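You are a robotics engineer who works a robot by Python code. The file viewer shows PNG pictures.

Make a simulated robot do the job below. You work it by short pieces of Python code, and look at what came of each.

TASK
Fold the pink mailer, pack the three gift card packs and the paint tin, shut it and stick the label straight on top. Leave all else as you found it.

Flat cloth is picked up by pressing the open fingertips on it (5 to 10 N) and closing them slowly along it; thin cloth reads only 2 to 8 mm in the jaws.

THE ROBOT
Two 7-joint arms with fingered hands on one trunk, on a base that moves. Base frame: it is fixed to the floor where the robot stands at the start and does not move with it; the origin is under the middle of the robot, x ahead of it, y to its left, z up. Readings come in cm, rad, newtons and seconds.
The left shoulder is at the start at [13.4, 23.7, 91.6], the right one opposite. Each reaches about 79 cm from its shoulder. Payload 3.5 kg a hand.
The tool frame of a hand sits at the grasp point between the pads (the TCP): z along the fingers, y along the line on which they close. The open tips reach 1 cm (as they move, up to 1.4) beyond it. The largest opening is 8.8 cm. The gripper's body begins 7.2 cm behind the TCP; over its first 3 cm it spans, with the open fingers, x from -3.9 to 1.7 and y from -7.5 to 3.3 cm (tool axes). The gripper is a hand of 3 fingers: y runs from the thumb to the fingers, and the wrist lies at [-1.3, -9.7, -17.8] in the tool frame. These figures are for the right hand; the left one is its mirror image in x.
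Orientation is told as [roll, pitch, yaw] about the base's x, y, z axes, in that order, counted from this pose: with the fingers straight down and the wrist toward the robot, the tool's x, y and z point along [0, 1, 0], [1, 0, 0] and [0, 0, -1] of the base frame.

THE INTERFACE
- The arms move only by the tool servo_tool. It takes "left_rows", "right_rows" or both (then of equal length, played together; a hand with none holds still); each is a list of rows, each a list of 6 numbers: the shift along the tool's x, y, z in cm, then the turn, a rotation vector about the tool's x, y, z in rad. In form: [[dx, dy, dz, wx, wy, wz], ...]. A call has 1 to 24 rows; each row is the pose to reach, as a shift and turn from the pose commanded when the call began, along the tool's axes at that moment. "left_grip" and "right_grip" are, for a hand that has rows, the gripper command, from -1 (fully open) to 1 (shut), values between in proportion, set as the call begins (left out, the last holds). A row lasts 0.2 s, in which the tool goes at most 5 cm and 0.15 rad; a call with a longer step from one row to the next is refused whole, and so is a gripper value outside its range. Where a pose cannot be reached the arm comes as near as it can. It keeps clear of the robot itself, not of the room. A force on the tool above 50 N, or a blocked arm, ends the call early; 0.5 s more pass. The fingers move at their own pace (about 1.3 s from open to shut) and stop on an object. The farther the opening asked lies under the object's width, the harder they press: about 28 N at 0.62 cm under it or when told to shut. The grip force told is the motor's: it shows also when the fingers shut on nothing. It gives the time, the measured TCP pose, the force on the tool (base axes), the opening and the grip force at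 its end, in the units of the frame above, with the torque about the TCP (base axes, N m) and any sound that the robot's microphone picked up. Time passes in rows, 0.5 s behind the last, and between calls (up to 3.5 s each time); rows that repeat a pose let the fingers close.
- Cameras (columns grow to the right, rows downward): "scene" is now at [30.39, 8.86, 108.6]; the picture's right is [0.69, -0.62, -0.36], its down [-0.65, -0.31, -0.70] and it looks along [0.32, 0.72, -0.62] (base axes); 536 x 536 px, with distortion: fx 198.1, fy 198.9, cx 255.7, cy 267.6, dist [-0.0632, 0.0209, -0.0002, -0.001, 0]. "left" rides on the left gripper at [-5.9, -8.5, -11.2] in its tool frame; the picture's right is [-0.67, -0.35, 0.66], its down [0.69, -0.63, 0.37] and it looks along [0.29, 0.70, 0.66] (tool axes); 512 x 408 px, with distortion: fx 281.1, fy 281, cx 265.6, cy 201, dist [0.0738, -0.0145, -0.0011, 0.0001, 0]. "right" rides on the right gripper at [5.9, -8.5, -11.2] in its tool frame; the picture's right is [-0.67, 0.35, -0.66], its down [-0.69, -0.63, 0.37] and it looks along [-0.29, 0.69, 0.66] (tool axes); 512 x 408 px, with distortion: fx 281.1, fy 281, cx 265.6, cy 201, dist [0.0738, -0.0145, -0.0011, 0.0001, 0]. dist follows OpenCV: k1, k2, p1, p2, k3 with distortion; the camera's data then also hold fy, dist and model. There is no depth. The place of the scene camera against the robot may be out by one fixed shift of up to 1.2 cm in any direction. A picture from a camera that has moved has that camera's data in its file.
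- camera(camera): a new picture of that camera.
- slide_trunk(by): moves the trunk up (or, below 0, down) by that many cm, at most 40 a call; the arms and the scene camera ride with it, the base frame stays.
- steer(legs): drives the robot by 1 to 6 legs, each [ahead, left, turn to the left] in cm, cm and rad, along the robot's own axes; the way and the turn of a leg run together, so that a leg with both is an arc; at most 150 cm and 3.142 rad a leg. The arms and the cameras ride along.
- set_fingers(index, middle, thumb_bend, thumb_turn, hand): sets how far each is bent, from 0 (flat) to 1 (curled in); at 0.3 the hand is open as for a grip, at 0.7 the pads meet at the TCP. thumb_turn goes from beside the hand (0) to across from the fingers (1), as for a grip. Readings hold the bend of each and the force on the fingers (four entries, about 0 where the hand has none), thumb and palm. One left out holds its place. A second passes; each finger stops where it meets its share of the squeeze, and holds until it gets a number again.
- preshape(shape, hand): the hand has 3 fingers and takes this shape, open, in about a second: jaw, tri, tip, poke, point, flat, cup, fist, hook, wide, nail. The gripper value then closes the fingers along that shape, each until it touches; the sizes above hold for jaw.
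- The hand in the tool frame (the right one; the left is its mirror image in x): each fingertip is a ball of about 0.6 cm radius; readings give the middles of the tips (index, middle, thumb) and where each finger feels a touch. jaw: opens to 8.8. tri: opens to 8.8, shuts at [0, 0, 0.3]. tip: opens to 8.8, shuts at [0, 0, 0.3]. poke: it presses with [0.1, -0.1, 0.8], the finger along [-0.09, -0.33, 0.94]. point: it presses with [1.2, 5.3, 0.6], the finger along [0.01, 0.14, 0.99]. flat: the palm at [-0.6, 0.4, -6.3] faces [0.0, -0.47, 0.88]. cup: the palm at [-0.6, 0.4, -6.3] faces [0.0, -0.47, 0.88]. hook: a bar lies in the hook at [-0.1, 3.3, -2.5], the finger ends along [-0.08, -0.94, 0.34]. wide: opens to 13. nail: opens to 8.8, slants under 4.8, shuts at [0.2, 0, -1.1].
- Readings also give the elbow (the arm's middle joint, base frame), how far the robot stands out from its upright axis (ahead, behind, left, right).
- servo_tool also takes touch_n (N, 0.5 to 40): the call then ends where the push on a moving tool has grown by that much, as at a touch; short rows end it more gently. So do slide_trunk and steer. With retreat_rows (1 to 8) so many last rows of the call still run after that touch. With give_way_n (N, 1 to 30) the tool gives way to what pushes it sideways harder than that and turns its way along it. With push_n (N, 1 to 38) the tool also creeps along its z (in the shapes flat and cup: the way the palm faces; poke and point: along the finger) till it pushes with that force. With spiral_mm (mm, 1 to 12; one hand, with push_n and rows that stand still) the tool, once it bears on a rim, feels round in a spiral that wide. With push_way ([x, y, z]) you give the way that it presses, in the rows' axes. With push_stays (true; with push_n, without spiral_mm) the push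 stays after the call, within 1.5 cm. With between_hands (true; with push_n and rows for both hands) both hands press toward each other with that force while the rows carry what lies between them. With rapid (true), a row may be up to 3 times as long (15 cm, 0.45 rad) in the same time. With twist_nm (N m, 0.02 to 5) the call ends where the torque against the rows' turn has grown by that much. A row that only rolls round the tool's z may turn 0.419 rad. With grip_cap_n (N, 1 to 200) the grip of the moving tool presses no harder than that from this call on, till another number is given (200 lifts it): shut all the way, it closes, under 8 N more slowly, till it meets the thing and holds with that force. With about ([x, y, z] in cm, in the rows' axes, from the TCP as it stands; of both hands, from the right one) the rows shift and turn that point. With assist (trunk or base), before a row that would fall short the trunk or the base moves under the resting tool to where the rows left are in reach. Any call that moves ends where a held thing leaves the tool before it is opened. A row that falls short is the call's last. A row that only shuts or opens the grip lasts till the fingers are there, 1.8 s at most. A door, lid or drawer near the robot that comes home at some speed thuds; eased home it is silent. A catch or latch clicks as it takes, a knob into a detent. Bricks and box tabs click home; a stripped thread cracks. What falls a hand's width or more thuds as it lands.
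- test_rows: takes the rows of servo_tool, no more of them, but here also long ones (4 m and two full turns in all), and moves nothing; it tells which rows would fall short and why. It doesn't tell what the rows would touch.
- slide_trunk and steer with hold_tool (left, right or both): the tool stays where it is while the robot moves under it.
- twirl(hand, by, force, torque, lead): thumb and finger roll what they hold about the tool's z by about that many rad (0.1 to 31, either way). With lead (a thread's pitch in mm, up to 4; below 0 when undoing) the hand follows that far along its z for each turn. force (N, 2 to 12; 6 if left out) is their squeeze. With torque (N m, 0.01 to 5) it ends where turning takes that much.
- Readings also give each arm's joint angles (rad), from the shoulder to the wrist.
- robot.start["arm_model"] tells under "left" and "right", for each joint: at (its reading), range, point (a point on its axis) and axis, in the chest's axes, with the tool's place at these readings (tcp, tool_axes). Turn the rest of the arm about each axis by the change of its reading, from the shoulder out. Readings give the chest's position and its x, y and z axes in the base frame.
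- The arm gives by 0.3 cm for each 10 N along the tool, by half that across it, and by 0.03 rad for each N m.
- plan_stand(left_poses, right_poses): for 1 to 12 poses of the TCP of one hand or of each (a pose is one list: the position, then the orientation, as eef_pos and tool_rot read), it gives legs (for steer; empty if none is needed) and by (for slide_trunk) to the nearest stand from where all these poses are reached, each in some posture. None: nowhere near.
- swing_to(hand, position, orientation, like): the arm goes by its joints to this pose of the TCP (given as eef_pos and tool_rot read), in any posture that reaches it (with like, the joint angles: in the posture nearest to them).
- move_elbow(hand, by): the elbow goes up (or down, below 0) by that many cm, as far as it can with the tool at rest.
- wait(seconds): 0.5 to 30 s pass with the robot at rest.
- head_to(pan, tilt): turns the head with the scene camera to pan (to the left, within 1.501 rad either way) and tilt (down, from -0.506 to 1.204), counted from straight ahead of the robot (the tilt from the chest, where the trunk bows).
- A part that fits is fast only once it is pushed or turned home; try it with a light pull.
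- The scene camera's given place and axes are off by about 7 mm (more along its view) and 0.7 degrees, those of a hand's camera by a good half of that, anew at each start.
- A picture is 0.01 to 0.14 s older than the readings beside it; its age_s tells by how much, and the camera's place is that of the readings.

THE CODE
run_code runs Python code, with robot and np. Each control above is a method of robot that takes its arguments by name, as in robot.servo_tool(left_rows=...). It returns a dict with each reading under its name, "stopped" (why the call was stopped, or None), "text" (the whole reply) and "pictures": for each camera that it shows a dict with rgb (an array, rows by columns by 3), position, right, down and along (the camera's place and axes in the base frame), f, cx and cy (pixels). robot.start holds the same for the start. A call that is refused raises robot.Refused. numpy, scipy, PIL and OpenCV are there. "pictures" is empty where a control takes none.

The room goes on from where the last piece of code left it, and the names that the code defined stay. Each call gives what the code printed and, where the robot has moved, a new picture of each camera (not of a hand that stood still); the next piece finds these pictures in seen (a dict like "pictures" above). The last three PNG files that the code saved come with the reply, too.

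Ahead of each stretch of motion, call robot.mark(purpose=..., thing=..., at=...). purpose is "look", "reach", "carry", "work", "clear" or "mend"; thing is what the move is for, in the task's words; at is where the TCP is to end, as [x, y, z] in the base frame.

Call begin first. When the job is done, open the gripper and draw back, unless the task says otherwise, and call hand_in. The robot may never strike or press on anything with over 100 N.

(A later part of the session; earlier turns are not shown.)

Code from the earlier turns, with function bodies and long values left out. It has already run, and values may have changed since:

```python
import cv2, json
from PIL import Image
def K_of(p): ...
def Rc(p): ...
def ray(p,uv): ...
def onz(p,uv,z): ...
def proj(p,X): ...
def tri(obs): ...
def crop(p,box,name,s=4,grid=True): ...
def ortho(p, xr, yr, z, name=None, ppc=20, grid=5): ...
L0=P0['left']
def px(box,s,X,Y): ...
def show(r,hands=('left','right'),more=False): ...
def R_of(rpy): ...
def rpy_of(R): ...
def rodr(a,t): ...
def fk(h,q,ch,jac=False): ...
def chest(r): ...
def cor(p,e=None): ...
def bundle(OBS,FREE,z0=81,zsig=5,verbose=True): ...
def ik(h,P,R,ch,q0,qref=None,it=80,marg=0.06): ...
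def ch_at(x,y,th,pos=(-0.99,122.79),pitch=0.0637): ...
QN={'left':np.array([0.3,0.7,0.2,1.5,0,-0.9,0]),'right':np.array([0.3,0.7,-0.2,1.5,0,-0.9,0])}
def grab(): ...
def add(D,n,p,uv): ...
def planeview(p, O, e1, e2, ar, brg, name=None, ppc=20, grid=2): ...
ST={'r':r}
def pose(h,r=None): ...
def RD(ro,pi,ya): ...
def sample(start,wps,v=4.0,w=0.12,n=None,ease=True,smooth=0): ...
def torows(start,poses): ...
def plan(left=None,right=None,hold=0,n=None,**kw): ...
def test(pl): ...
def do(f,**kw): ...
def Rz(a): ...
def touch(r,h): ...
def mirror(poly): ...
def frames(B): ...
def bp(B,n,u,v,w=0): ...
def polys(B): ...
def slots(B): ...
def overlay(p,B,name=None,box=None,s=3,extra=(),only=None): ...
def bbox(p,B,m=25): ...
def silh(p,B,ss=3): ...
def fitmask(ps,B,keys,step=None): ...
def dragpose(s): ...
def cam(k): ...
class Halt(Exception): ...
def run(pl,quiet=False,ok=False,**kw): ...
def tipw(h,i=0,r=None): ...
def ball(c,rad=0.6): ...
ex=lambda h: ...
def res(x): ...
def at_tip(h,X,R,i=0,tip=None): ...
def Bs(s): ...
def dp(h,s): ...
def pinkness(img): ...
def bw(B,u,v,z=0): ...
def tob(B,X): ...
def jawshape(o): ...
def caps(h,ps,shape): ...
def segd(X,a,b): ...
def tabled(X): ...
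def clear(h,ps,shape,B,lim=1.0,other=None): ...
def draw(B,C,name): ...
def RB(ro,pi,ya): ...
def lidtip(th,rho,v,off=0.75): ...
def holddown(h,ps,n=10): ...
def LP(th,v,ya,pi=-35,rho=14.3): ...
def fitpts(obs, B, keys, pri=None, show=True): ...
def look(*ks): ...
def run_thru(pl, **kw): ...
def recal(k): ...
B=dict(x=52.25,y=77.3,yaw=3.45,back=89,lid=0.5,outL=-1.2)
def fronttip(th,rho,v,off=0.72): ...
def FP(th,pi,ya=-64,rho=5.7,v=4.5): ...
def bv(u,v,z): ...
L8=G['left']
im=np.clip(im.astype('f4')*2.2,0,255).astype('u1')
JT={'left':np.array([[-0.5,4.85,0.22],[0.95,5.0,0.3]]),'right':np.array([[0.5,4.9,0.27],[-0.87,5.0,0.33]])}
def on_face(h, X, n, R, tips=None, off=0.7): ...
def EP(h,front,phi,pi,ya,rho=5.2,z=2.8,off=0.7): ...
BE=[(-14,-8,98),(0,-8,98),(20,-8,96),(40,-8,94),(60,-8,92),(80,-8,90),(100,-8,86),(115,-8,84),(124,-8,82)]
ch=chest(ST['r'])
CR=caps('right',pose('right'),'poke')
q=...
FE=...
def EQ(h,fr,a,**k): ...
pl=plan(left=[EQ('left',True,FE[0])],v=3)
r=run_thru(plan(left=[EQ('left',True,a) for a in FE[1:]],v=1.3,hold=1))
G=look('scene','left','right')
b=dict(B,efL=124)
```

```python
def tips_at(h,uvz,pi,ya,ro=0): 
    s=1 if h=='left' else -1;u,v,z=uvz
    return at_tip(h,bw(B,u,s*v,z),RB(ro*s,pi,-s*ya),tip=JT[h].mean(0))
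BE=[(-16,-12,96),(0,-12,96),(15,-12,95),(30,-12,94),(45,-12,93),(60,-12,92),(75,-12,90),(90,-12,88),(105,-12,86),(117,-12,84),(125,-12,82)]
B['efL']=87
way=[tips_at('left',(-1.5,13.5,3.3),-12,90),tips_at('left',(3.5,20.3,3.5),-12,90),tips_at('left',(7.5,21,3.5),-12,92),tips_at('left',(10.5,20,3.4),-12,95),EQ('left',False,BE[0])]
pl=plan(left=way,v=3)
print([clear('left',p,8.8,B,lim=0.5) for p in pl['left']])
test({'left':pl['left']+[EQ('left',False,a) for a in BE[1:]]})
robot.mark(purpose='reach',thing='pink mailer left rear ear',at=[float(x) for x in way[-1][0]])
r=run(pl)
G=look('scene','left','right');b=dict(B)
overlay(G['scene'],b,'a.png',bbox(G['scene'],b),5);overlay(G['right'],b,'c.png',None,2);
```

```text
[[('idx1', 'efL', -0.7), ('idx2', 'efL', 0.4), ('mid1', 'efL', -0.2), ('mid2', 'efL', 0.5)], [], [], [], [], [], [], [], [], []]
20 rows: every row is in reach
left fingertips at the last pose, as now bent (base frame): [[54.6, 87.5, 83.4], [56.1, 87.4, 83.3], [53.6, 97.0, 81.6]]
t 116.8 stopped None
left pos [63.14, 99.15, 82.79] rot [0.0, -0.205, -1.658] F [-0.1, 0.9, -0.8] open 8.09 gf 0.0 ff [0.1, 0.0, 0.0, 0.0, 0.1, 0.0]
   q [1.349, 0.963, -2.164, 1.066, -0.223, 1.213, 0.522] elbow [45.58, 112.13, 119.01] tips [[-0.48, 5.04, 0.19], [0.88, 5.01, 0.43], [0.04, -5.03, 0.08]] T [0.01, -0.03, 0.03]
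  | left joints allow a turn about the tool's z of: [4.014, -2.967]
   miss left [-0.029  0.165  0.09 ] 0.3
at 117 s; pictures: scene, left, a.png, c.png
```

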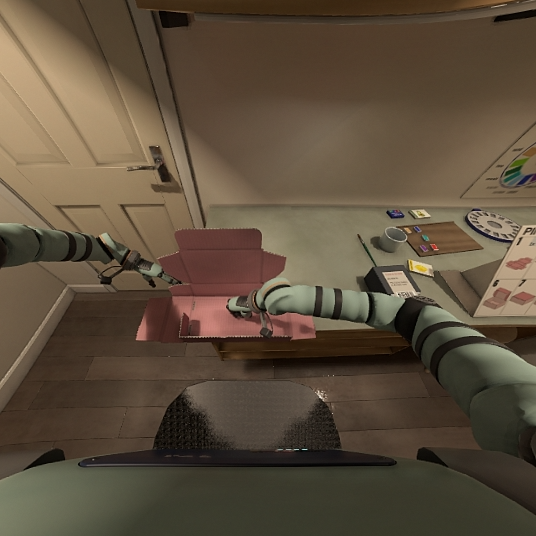

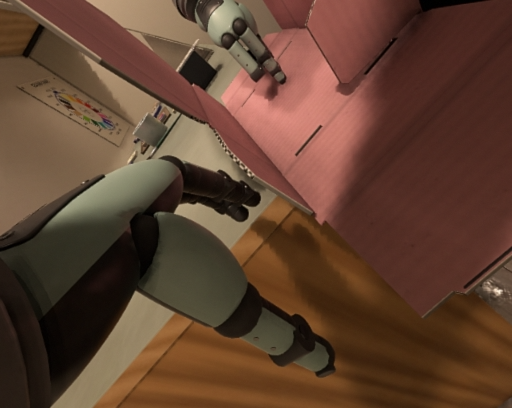

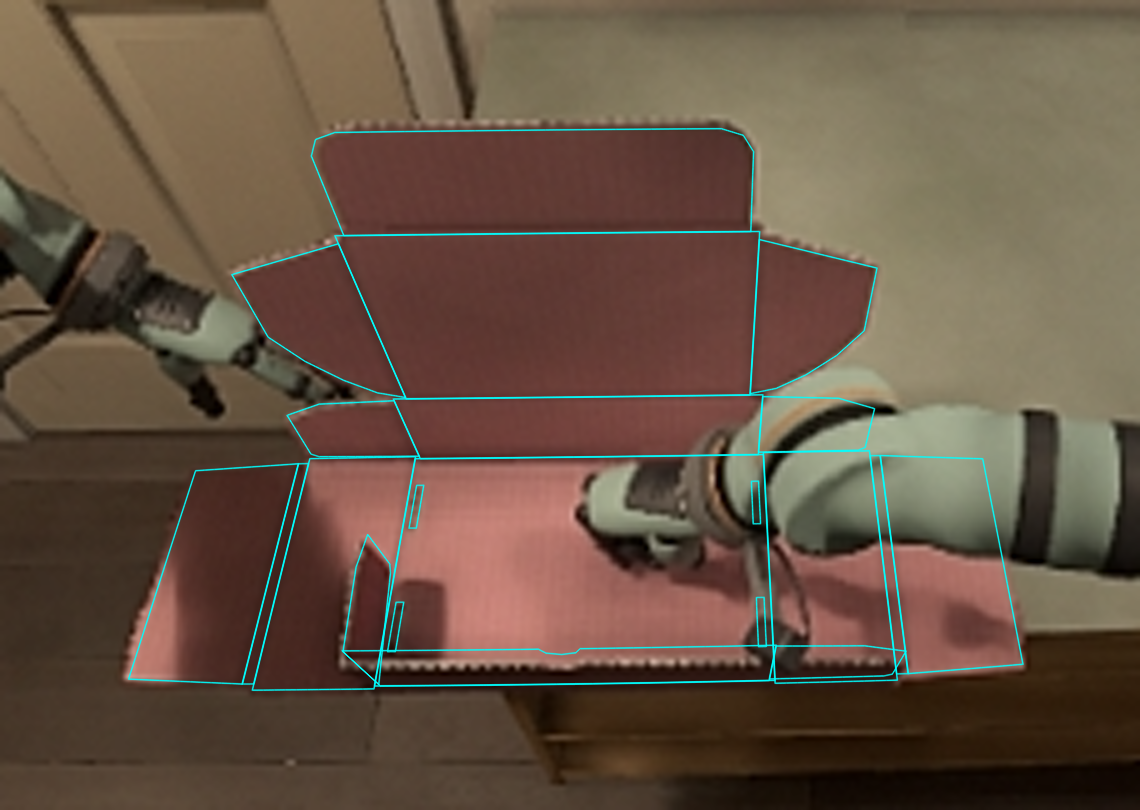

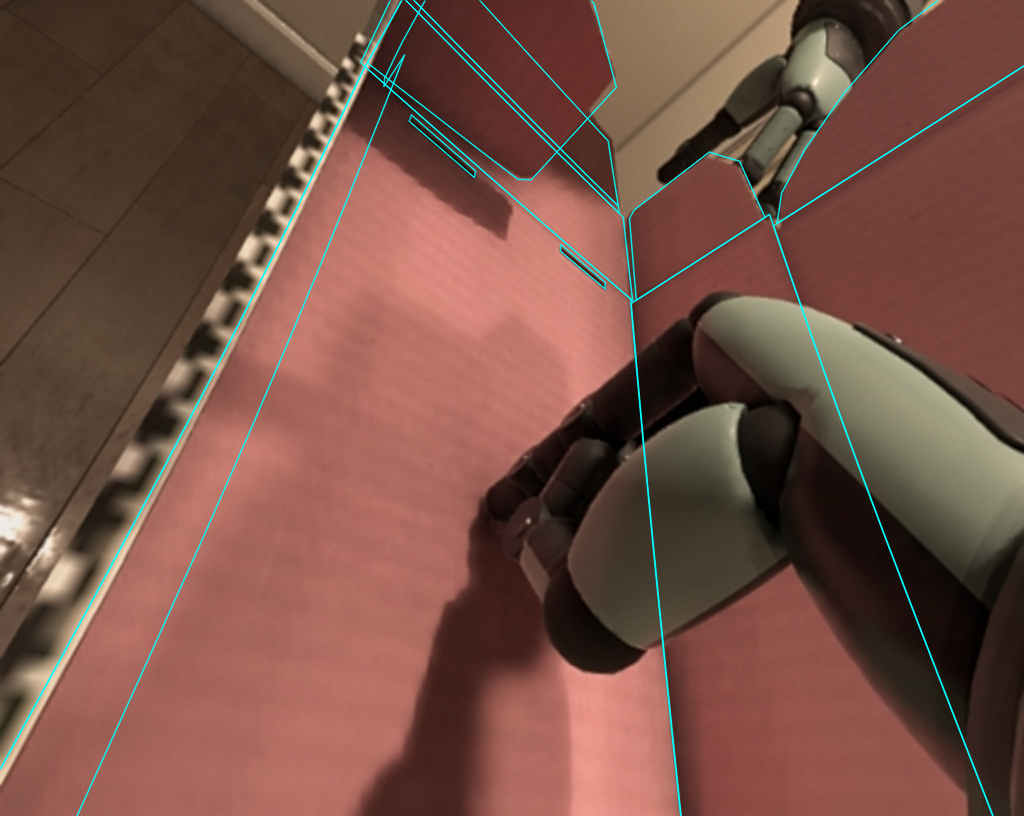

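```python
B['front']=84
robot.mark(purpose='work',thing='pink mailer left rear ear',at=[float(x) for x in EQ('left',False,BE[-1])[0]])
r=run_thru(plan(left=[EQ('left',False,a) for a in BE[1:]],v=1.3,hold=1));touch(r,'left')
G=look('scene','left','right');b=dict(B,ebL=124)
overlay(G['scene'],b,'a.png',bbox(G['scene'],b),5);overlay(G['right'],b,'c.png',None,2);
```

```text
t 119.6 stopped None
left pos [54.43, 92.16, 82.53] rot [0.0, -0.207, -1.411] F [-0.1, 0.7, 0.1] open 7.99 gf 0.1 ff [0.0, 1.0, 0.1, 0.0, 0.0, 0.0]
   q [1.319, 1.197, -2.073, 1.761, 0.075, 0.445, 0.717] elbow [41.13, 117.03, 121.6] tips [[-0.61, 4.91, 0.18], [0.96, 5.01, 0.29], [0.04, -5.03, 0.08]] T [-0.01, 0.02, -0.01]
  | left joints allow a turn about the tool's z of: [4.014, -2.967]
   touch [None, [1.15, 6.12, -0.88], None] bend [0.32, 0.3, 0.34, 0.97]
at 120 s; pictures: scene, left, a.png, c.png
```

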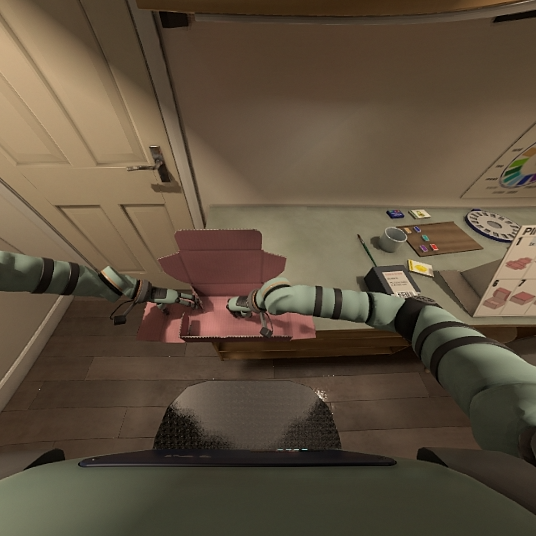

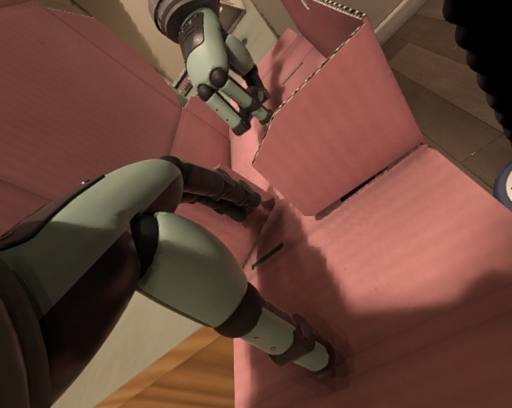

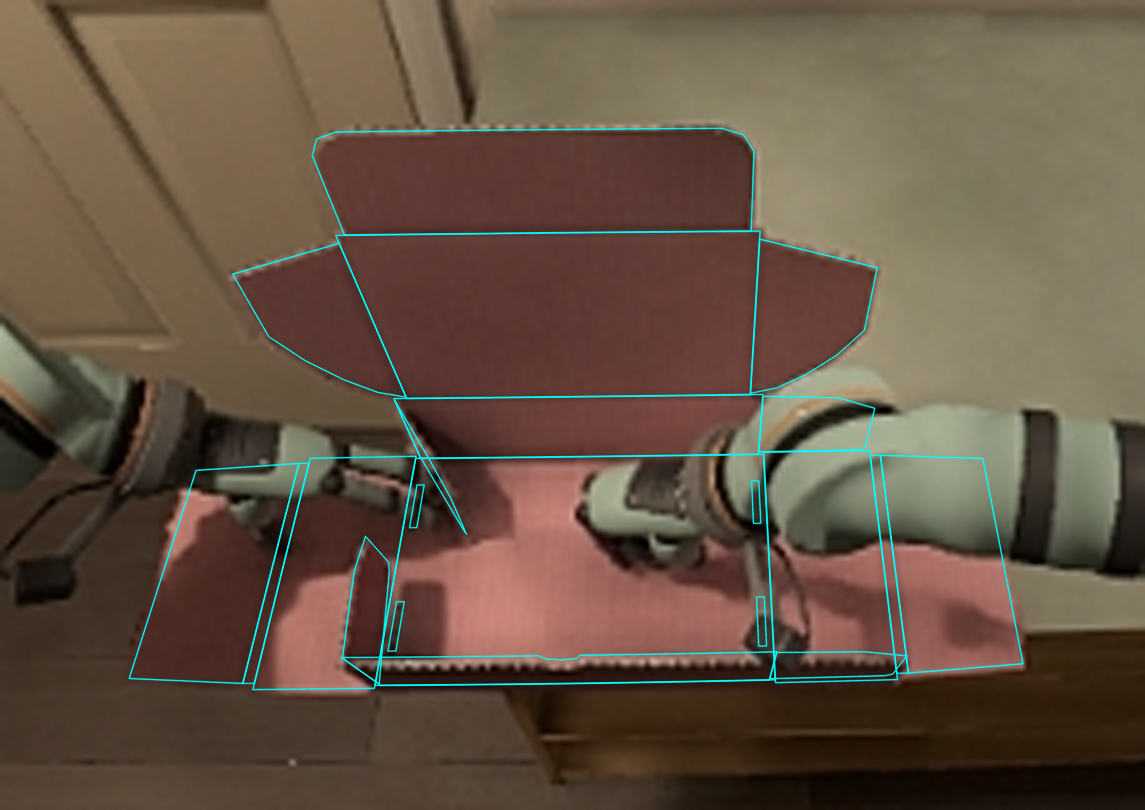

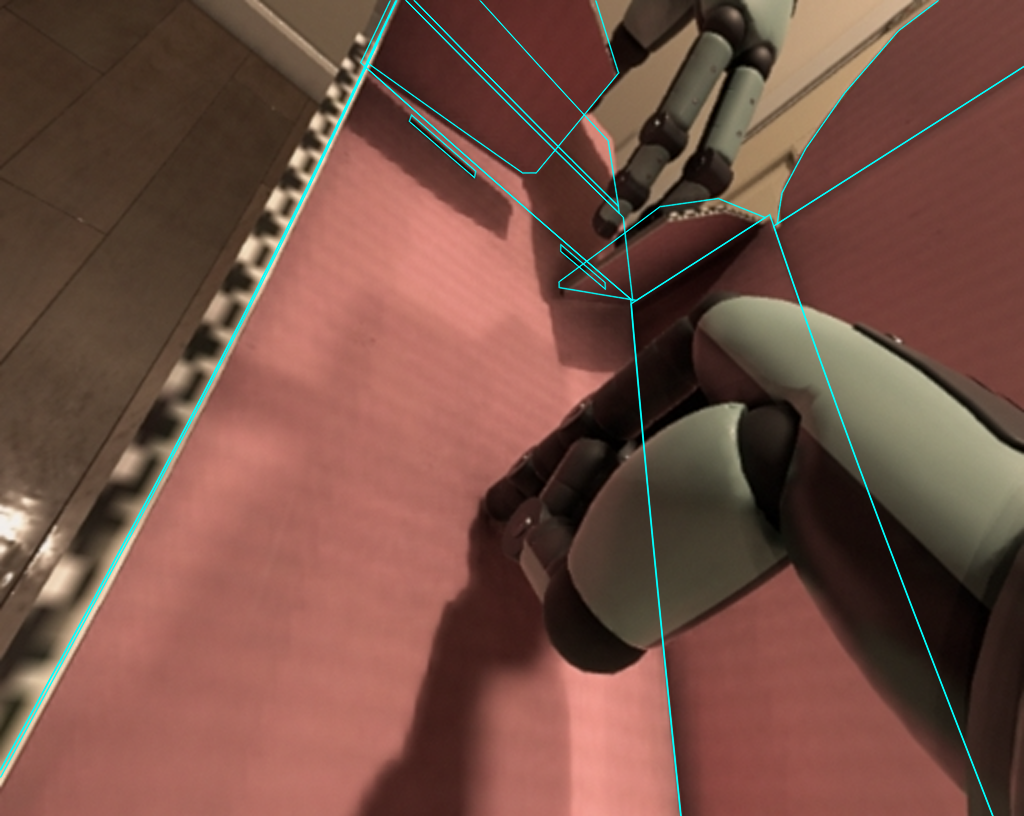

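```python
B['ebL']=88
def side2d(th,a,b,rho,off=0):
    d=lambda x:np.array([-np.cos(np.radians(x)),np.sin(np.radians(x))])
    psi=np.radians(th+a+b);n=np.array([-np.sin(psi),-np.cos(psi)])
    return 7.3*d(th)+0.7*d(th+a)+rho*d(th+a+b)+off*n,n
def jt(h,o):
    T=JT[h].copy();T[:,1]+=(o-8.8)/2;return T
def SP(h,th,a,b,pi,ya,u,o=8.8,rho=4.6):
    s=1 if h=='left' else -1
    X,n=side2d(th,a,b,rho)
    return on_face(h,bw(B,u,s*(11.85-X[0]),X[1]),bv(0,-s*n[0],n[1]),RB(0,pi,-s*ya),tips=jt(h,o),off=0.75)
SA=[(-10,0,0,-55,52,-3.5),(5,5,5,-55,56,-3),(20,9,9,-52,62,-2),(40,10,10,-48,70,-1),(60,11,11,-44,78,-0.5),(78,12,12,-40,86,-0.3),(90,13,13,-36,90,-0.3),(91,27,25,-32,90,-0.3)]
SB=[(91,34,31,-30,90,-0.3,5.3),(91,42,38,-27,90,-0.3,5.3),(91,52,48,-22,90,-0.3,5.3)]
way=[tips_at('left',(2.3,15,3.4),-12,82),tips_at('left',(-1,27,5),-20,68),tips_at('left',(-3.5,30,2),-40,56),tips_at('left',(-4,29,-2.5),-53,52),SP('left',*SA[0])]
pl=plan(left=way,v=3.5,smooth=1)
for p in pl['left']: print(clear('left',p,8.8,B,lim=0.6))
q=np.array(ST['r']['left_joint angles'])
for a in SA+SB:
    ps=SP('left',*a);b=dict(B,outL=max(a[0],0),strL=a[1],inL=a[2])
    q,ep,er,pts=ik('left',*ps,ch,q);print(a,q.round(2),round(ep,1),round(np.linalg.norm(pts[5]-pts[1]),1),clear('left',ps,8.8 if len(a)==6 else a[6],b,lim=0.6,other=CR))
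draw(b,caps('left',ps,5.3)+CR,'a.png')
test({'left':pl['left']+[SP('left',*a) for a in SA[1:]+SB]});
```

```text
[('idx1', 'ebL', -0.6), ('idx2', 'ebL', -0.5), ('mid1', 'ebL', -0.3), ('mid2', 'ebL', -0.4)]
[]
[]
[]
[]
[]
[]
[]
[]
[]
[]
[('idx1', 'inL', -0.1), ('idx2', 'inL', 0.1)]
[('idx1', 'inL', -0.1), ('idx2', 'inL', 0.1), ('mid1', 'inL', -0.2), ('mid2', 'inL', 0.0)]
(-10, 0, 0, -55, 52, -3.5) [ 0.26  0.97 -1.36  0.95  0.12  1.67 -0.23] 0.0 54.8 [('idx1', 'inL', 0.2), ('idx2', 'inL', 0.4), ('mid1', 'inL', 0.1), ('mid2', 'inL', 0.3)]
(5, 5, 5, -55, 56, -3) [ 0.3   1.12 -1.37  1.14  0.11  1.61 -0.18] 0.0 52.6 [('idx1', 'inL', -0.2), ('idx2', 'inL', -0.4), ('mid1', 'inL', -0.1), ('mid2', 'inL', -0.4)]
(20, 9, 9, -52, 62, -2) [ 0.39  1.26 -1.4   1.31  0.1   1.5  -0.07] 0.0 50.1 [('idx1', 'inL', -0.6), ('idx2', 'inL', -0.5), ('mid1', 'inL', 0.1), ('mid2', 'inL', 0.0)]
(40, 10, 10, -48, 70, -1) [ 0.54  1.37 -1.45  1.47  0.03  1.36  0.1 ] 0.0 47.4 [('idx1', 'inL', 0.4), ('idx2', 'inL', 0.0), ('mid2', 'inL', 0.3)]
(60, 11, 11, -44, 78, -0.5) [ 0.69  1.41 -1.49  1.6  -0.06  1.23  0.28] 0.0 45.1 [('idx2', 'inL', 0.0), ('mid2', 'inL', 0.2)]
(78, 12, 12, -40, 86, -0.3) [ 0.84  1.38 -1.53  1.66 -0.17  1.14  0.45] 0.0 44.0 [('idx2', 'inL', 0.0), ('mid2', 'inL', 0.1)]
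(90, 13, 13, -36, 90, -0.3) [ 0.94  1.35 -1.57  1.7  -0.24  1.04  0.57] 0.0 43.0 [('idx2', 'inL', 0.1), ('mid2', 'inL', 0.1)]
(91, 27, 25, -32, 90, -0.3) [ 0.98  1.33 -1.6   1.76 -0.24  0.89  0.67] 0.0 41.9 [('idx2', 'inL', 0.2), ('mid2', 'inL', 0.1)]
(91, 34, 31, -30, 90, -0.3, 5.3) [ 1.03  1.3  -1.62  1.81 -0.24  0.77  0.76] 0.0 40.7 [('idx2', 'inL', 0.2), ('mid2', 'inL', 0.1), ('thumb2', 'outL', 0.6), ('thumb2', 'strL', 0.6)]
(91, 42, 38, -27, 90, -0.3, 5.3) [ 1.06  1.28 -1.66  1.82 -0.26  0.7   0.82] 0.0 40.5 [('idx2', 'inL', 0.2), ('mid2', 'inL', 0.1), ('thumb2', 'efL', 0.1), ('thumb2', 'outL', 0.1), ('thumb2', 'strL', 0.5)]
(91, 52, 48, -22, 90, -0.3, 5.3) [ 1.12  1.25 -1.73  1.84 -0.3   0.6   0.91] 0.0 40.3 [('idx2', 'inL', 0.2), ('mid2', 'inL', 0.1), ('thumb2', 'efL', -0.0), ('thumb2', 'ebL', 0.5), ('thumb2', 'outL', -0.0)]
23 rows: every row is in reach
left fingertips at the last pose, as now bent (base frame): [[51.6, 82.5, 88.7], [53.2, 82.4, 88.6], [52.0, 91.7, 85.0]]
at 122 s; pictures: scene, a.png
```

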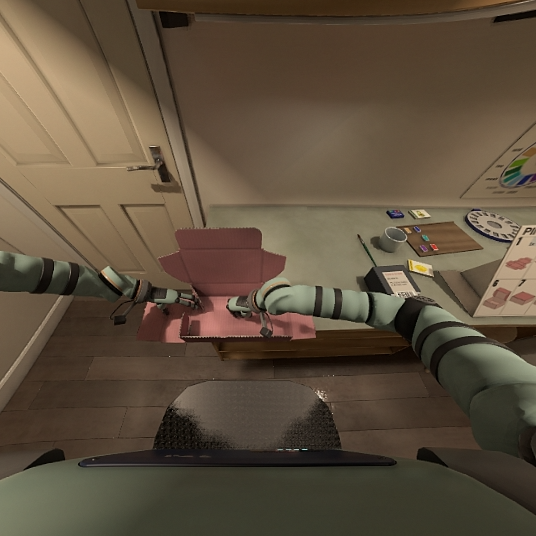

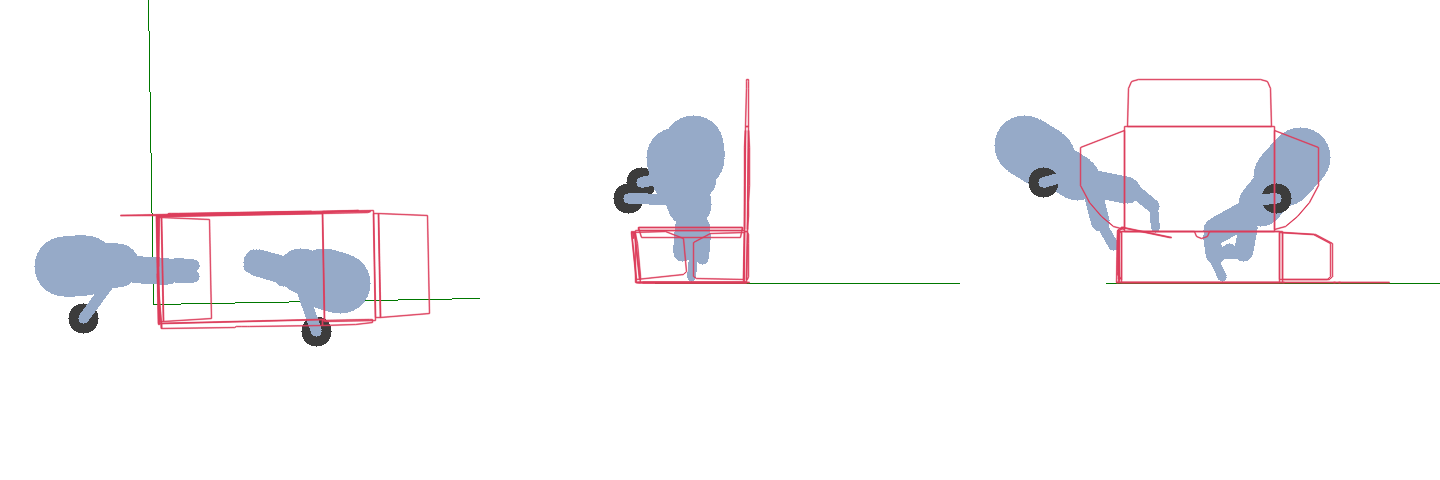

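```python
SA[0]=(-14,0,0,-55,52,-3.5)
way=[tips_at('left',(2.3,15,3.4),-12,82),tips_at('left',(-1,27,5),-20,68),tips_at('left',(-3.5,30,2),-40,56),tips_at('left',(-4,29,-3.3),-53,52),SP('left',*SA[0])]
robot.mark(purpose='reach',thing='pink mailer left side wall',at=[float(x) for x in way[-1][0]])
r=run(plan(left=way,v=3.5,smooth=1))
G=look('scene','left','right');b=dict(B)
overlay(G['scene'],b,'a.png',bbox(G['scene'],b),5);overlay(G['right'],b,'c.png',None,2);
```

```text
t 124.8 stopped None
left pos [46.83, 103.61, 72.47] rot [-0.001, -0.968, -0.883] F [-0.7, -0.2, 0.3] open 8.05 gf 0.1 ff [0.0, 0.0, 0.0, 0.1, 0.0, 0.0]
   q [0.407, 0.944, -1.716, 0.92, 0.323, 1.812, -0.398] elbow [28.48, 116.58, 102.34] tips [[-0.61, 4.91, 0.18], [0.96, 5.01, 0.29], [0.04, -5.03, 0.08]] T [0.03, 0.02, -0.04]
  | left joints allow a turn about the tool's z of: [6.283, -4.363]
   miss left [ 0.051 -0.191 -0.012] 0.5
at 125 s; pictures: scene, left, a.png, c.png
```

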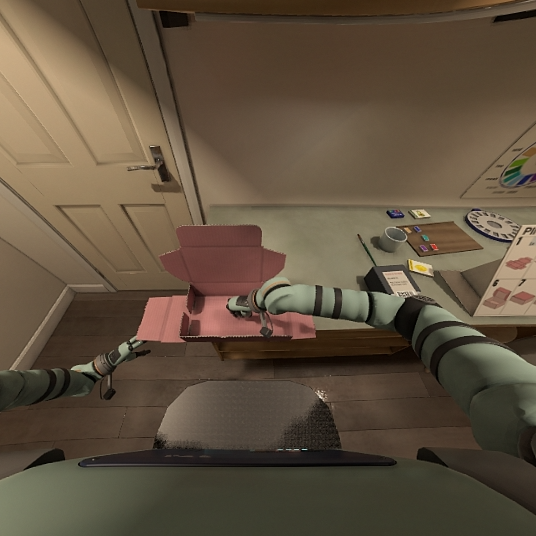

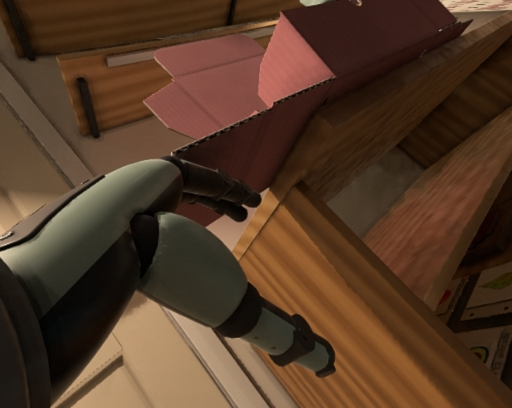

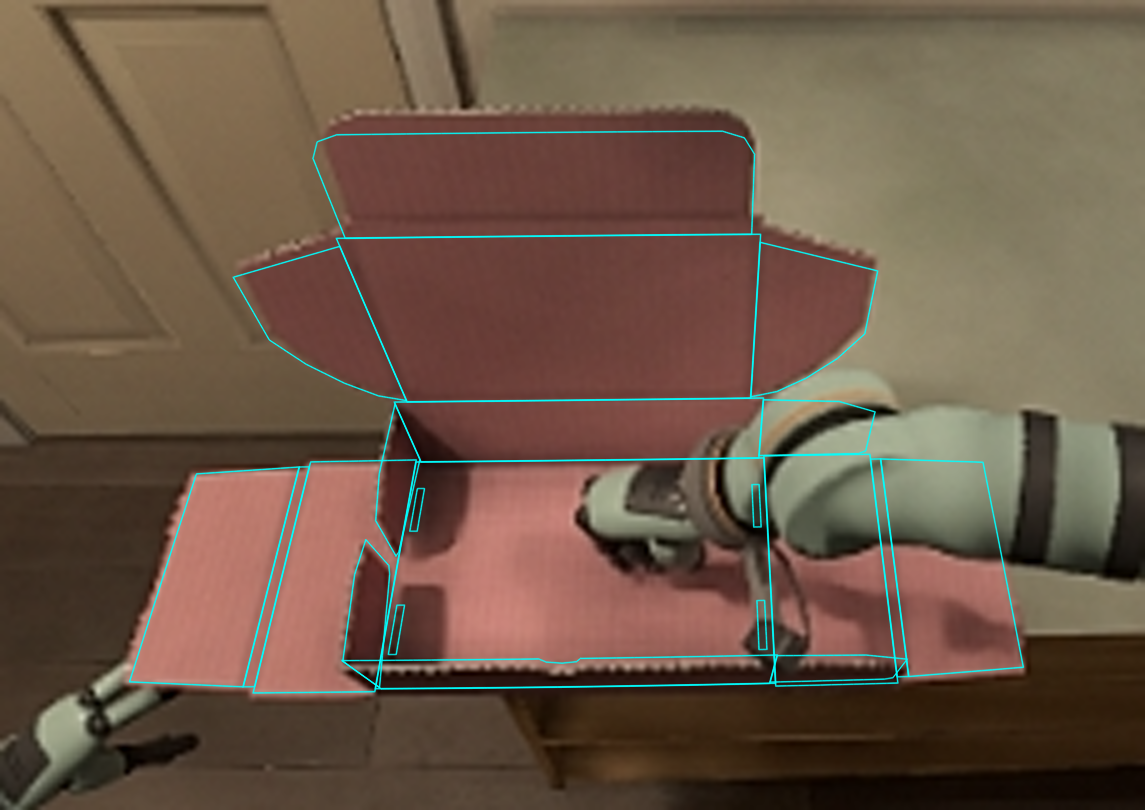

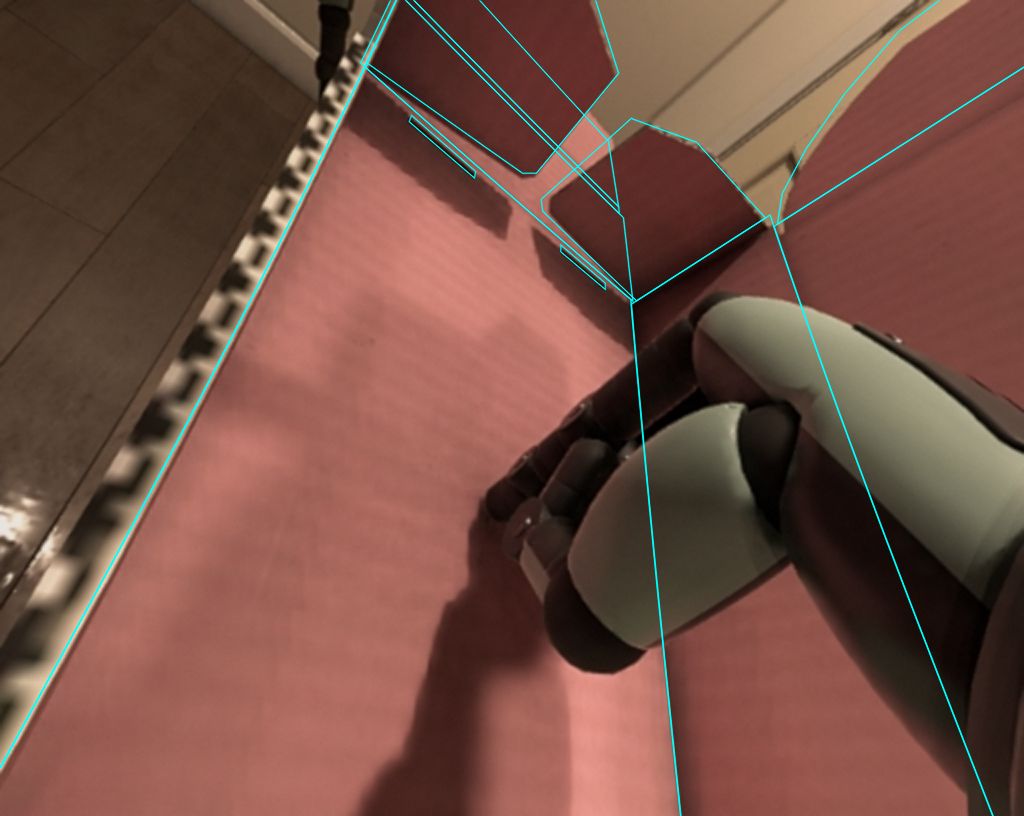

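```python
B.update(back=87.7,ebL=91,front=83)
robot.mark(purpose='work',thing='pink mailer left side wall',at=[float(x) for x in SP('left',*SA[6])[0]])
r=run_thru(plan(left=[SP('left',*a) for a in SA[1:7]],v=1.7,hold=1,smooth=1));touch(r,'left');show(r,('right',))
G=look('scene','left','right');b=dict(B,outL=90,strL=13,inL=13)
overlay(G['scene'],b,'a.png',bbox(G['scene'],b),5);overlay(G['left'],b,'b.png',None,2);overlay(G['right'],b,'c.png',None,2);
```

```text
t 128.7 stopped None
left pos [52.03, 92.25, 90.39] rot [-0.001, -0.626, -1.55] F [-0.4, 1.9, 0.8] open 8.18 gf 0.0 ff [0.0, 1.9, 0.1, 0.1, 0.1, 0.0]
   q [1.216, 1.33, -1.958, 1.717, 0.007, 1.056, 0.361] elbow [37.86, 119.18, 121.83] tips [[-0.47, 4.79, 0.25], [0.92, 4.9, 0.42], [0.04, -5.03, 0.08]] T [-0.04, 0.02, 0.04]
  | left joints allow a turn about the tool's z of: [3.84, -1.047]
   touch [None, [0.73, 5.14, 1.02], None] bend [0.31, 0.31, 0.34, 0.97]
t 128.7 stopped None
right pos [52.96, 74.72, 81.16] rot [-0.002, -0.092, 1.245] F [0.1, -2.6, 17.7] open 0.01 gf 0.1 ff [17.7, 0.0, 0.0, 0.0, 0.0, 0.0]
  | left joints allow a turn about the tool's z of: [3.84, -1.047]
at 129 s; pictures: scene, left, a.png, b.png, c.png
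```

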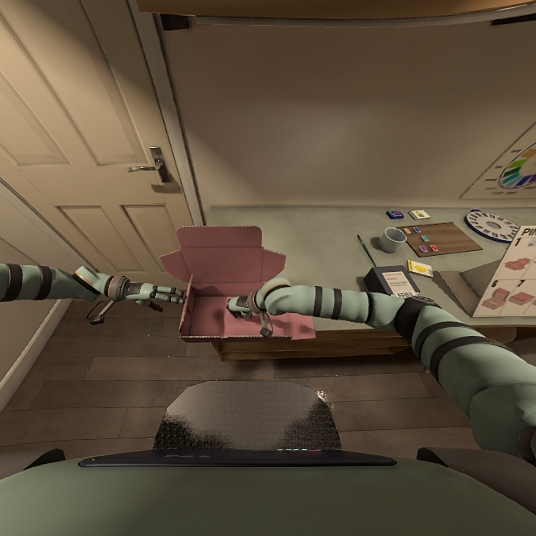

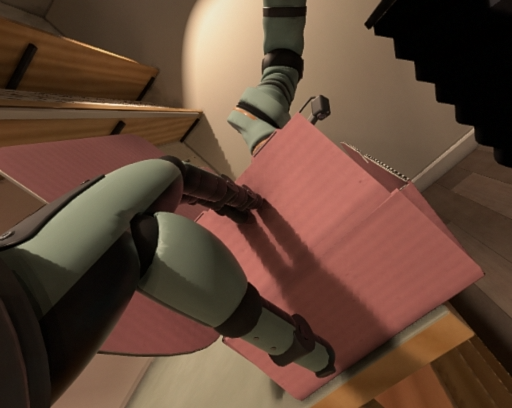

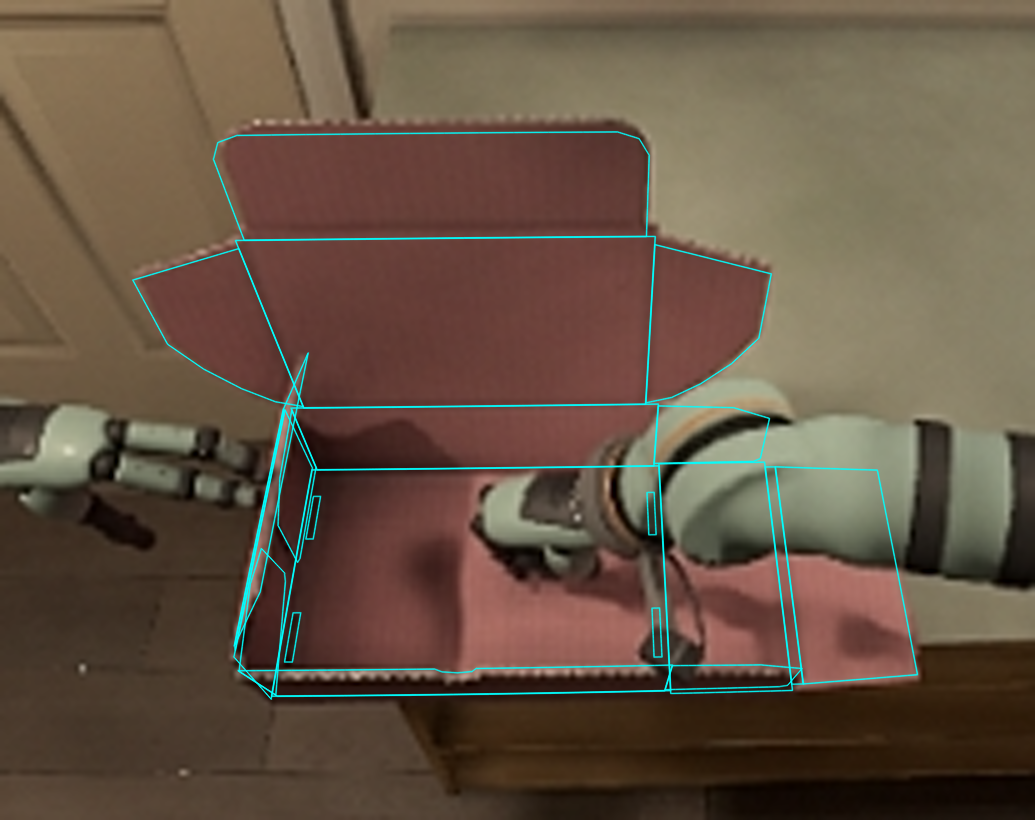

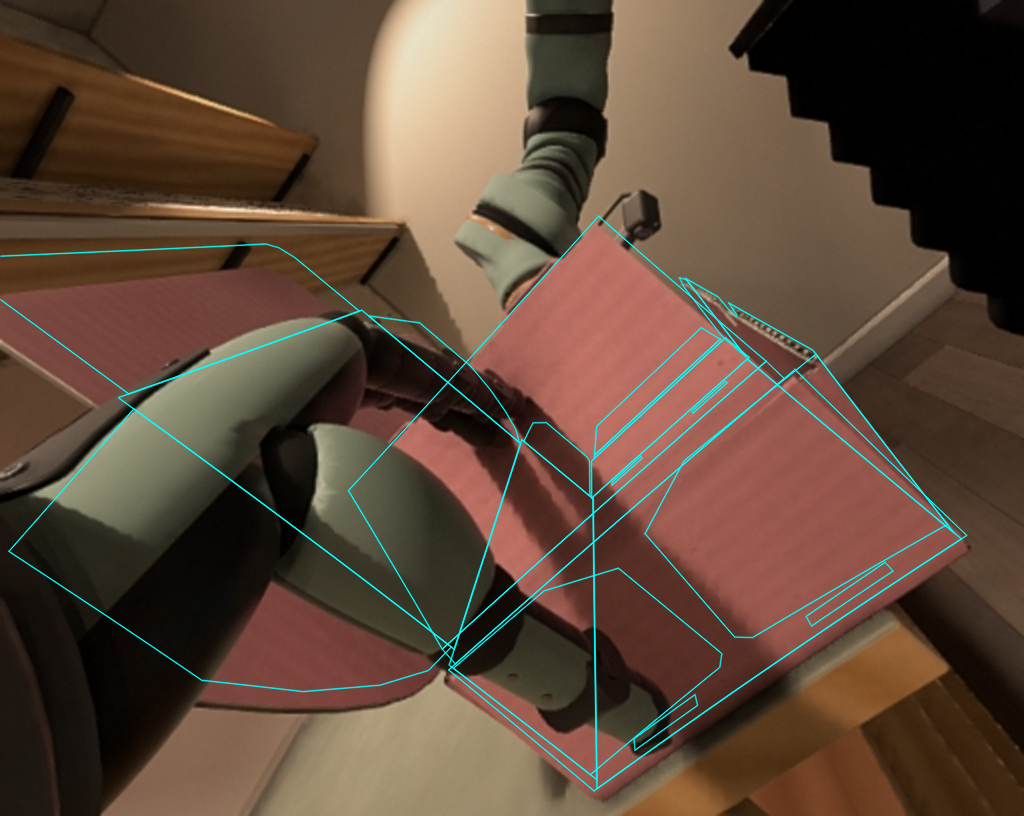

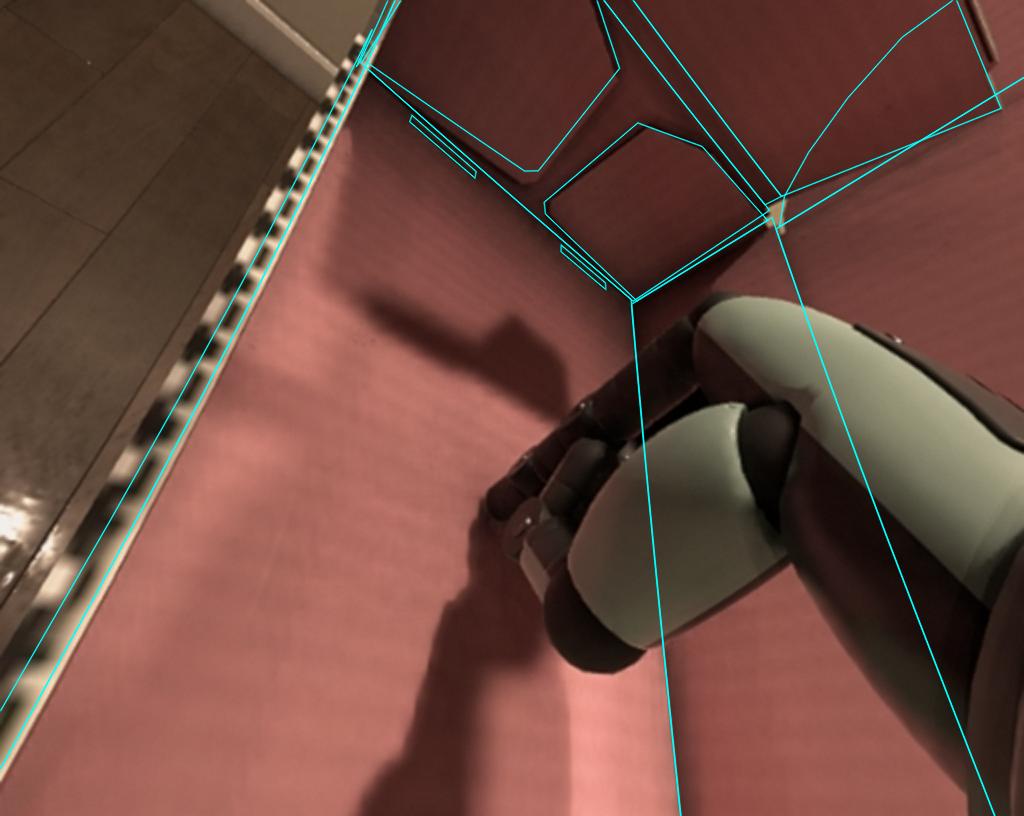

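```python
SB=[(91,20,19,-34,90,-0.3,5.3),(91,27,25,-32,90,-0.3,5.3),(91,34,31,-30,90,-0.3,5.3),(91,42,38,-27,90,-0.3,5.3)]
robot.mark(purpose='work',thing='pink mailer left inner wall',at=[float(x) for x in bw(B,0,11.4,3.8)])
r=run_thru(plan(left=[SP('left',*a) for a in SB],v=1.1,hold=1),left_grip=-0.2);touch(r,'left')
for i in range(3): print(tob(B,tipw('left',i)))
G=look('scene','left','right');b=dict(B,outL=91,strL=42,inL=38)
overlay(G['scene'],b,'a.png',bbox(G['scene'],b),5);overlay(G['left'],b,'b.png',None,2);overlay(G['right'],b,'c.png',None,2);
```

```text
t 130.8 stopped None
left pos [52.06, 87.45, 87.99] rot [0.003, -0.473, -1.553] F [-0.7, 1.6, 2.1] open 5.52 gf 0.0 ff [0.0, 2.0, 0.0, 0.0, 0.0, 0.0]
   q [1.281, 1.236, -1.981, 1.824, 0.08, 0.703, 0.513] elbow [40.35, 117.78, 121.44] tips [[-0.53, 3.22, 0.37], [0.95, 3.16, 0.34], [-0.05, -3.44, 0.27]] T [-0.1, -0.04, -0.02]
  | left joints allow a turn about the tool's z of: [3.84, -0.698]
   touch [None, [0.87, 3.23, 0.99], None] bend [0.46, 0.46, 0.44, 0.99]
[-1.132  6.629  8.856]
[0.348 6.695 8.859]
[-0.639 12.603  5.912]
at 131 s; pictures: scene, left, a.png, b.png, c.png
```

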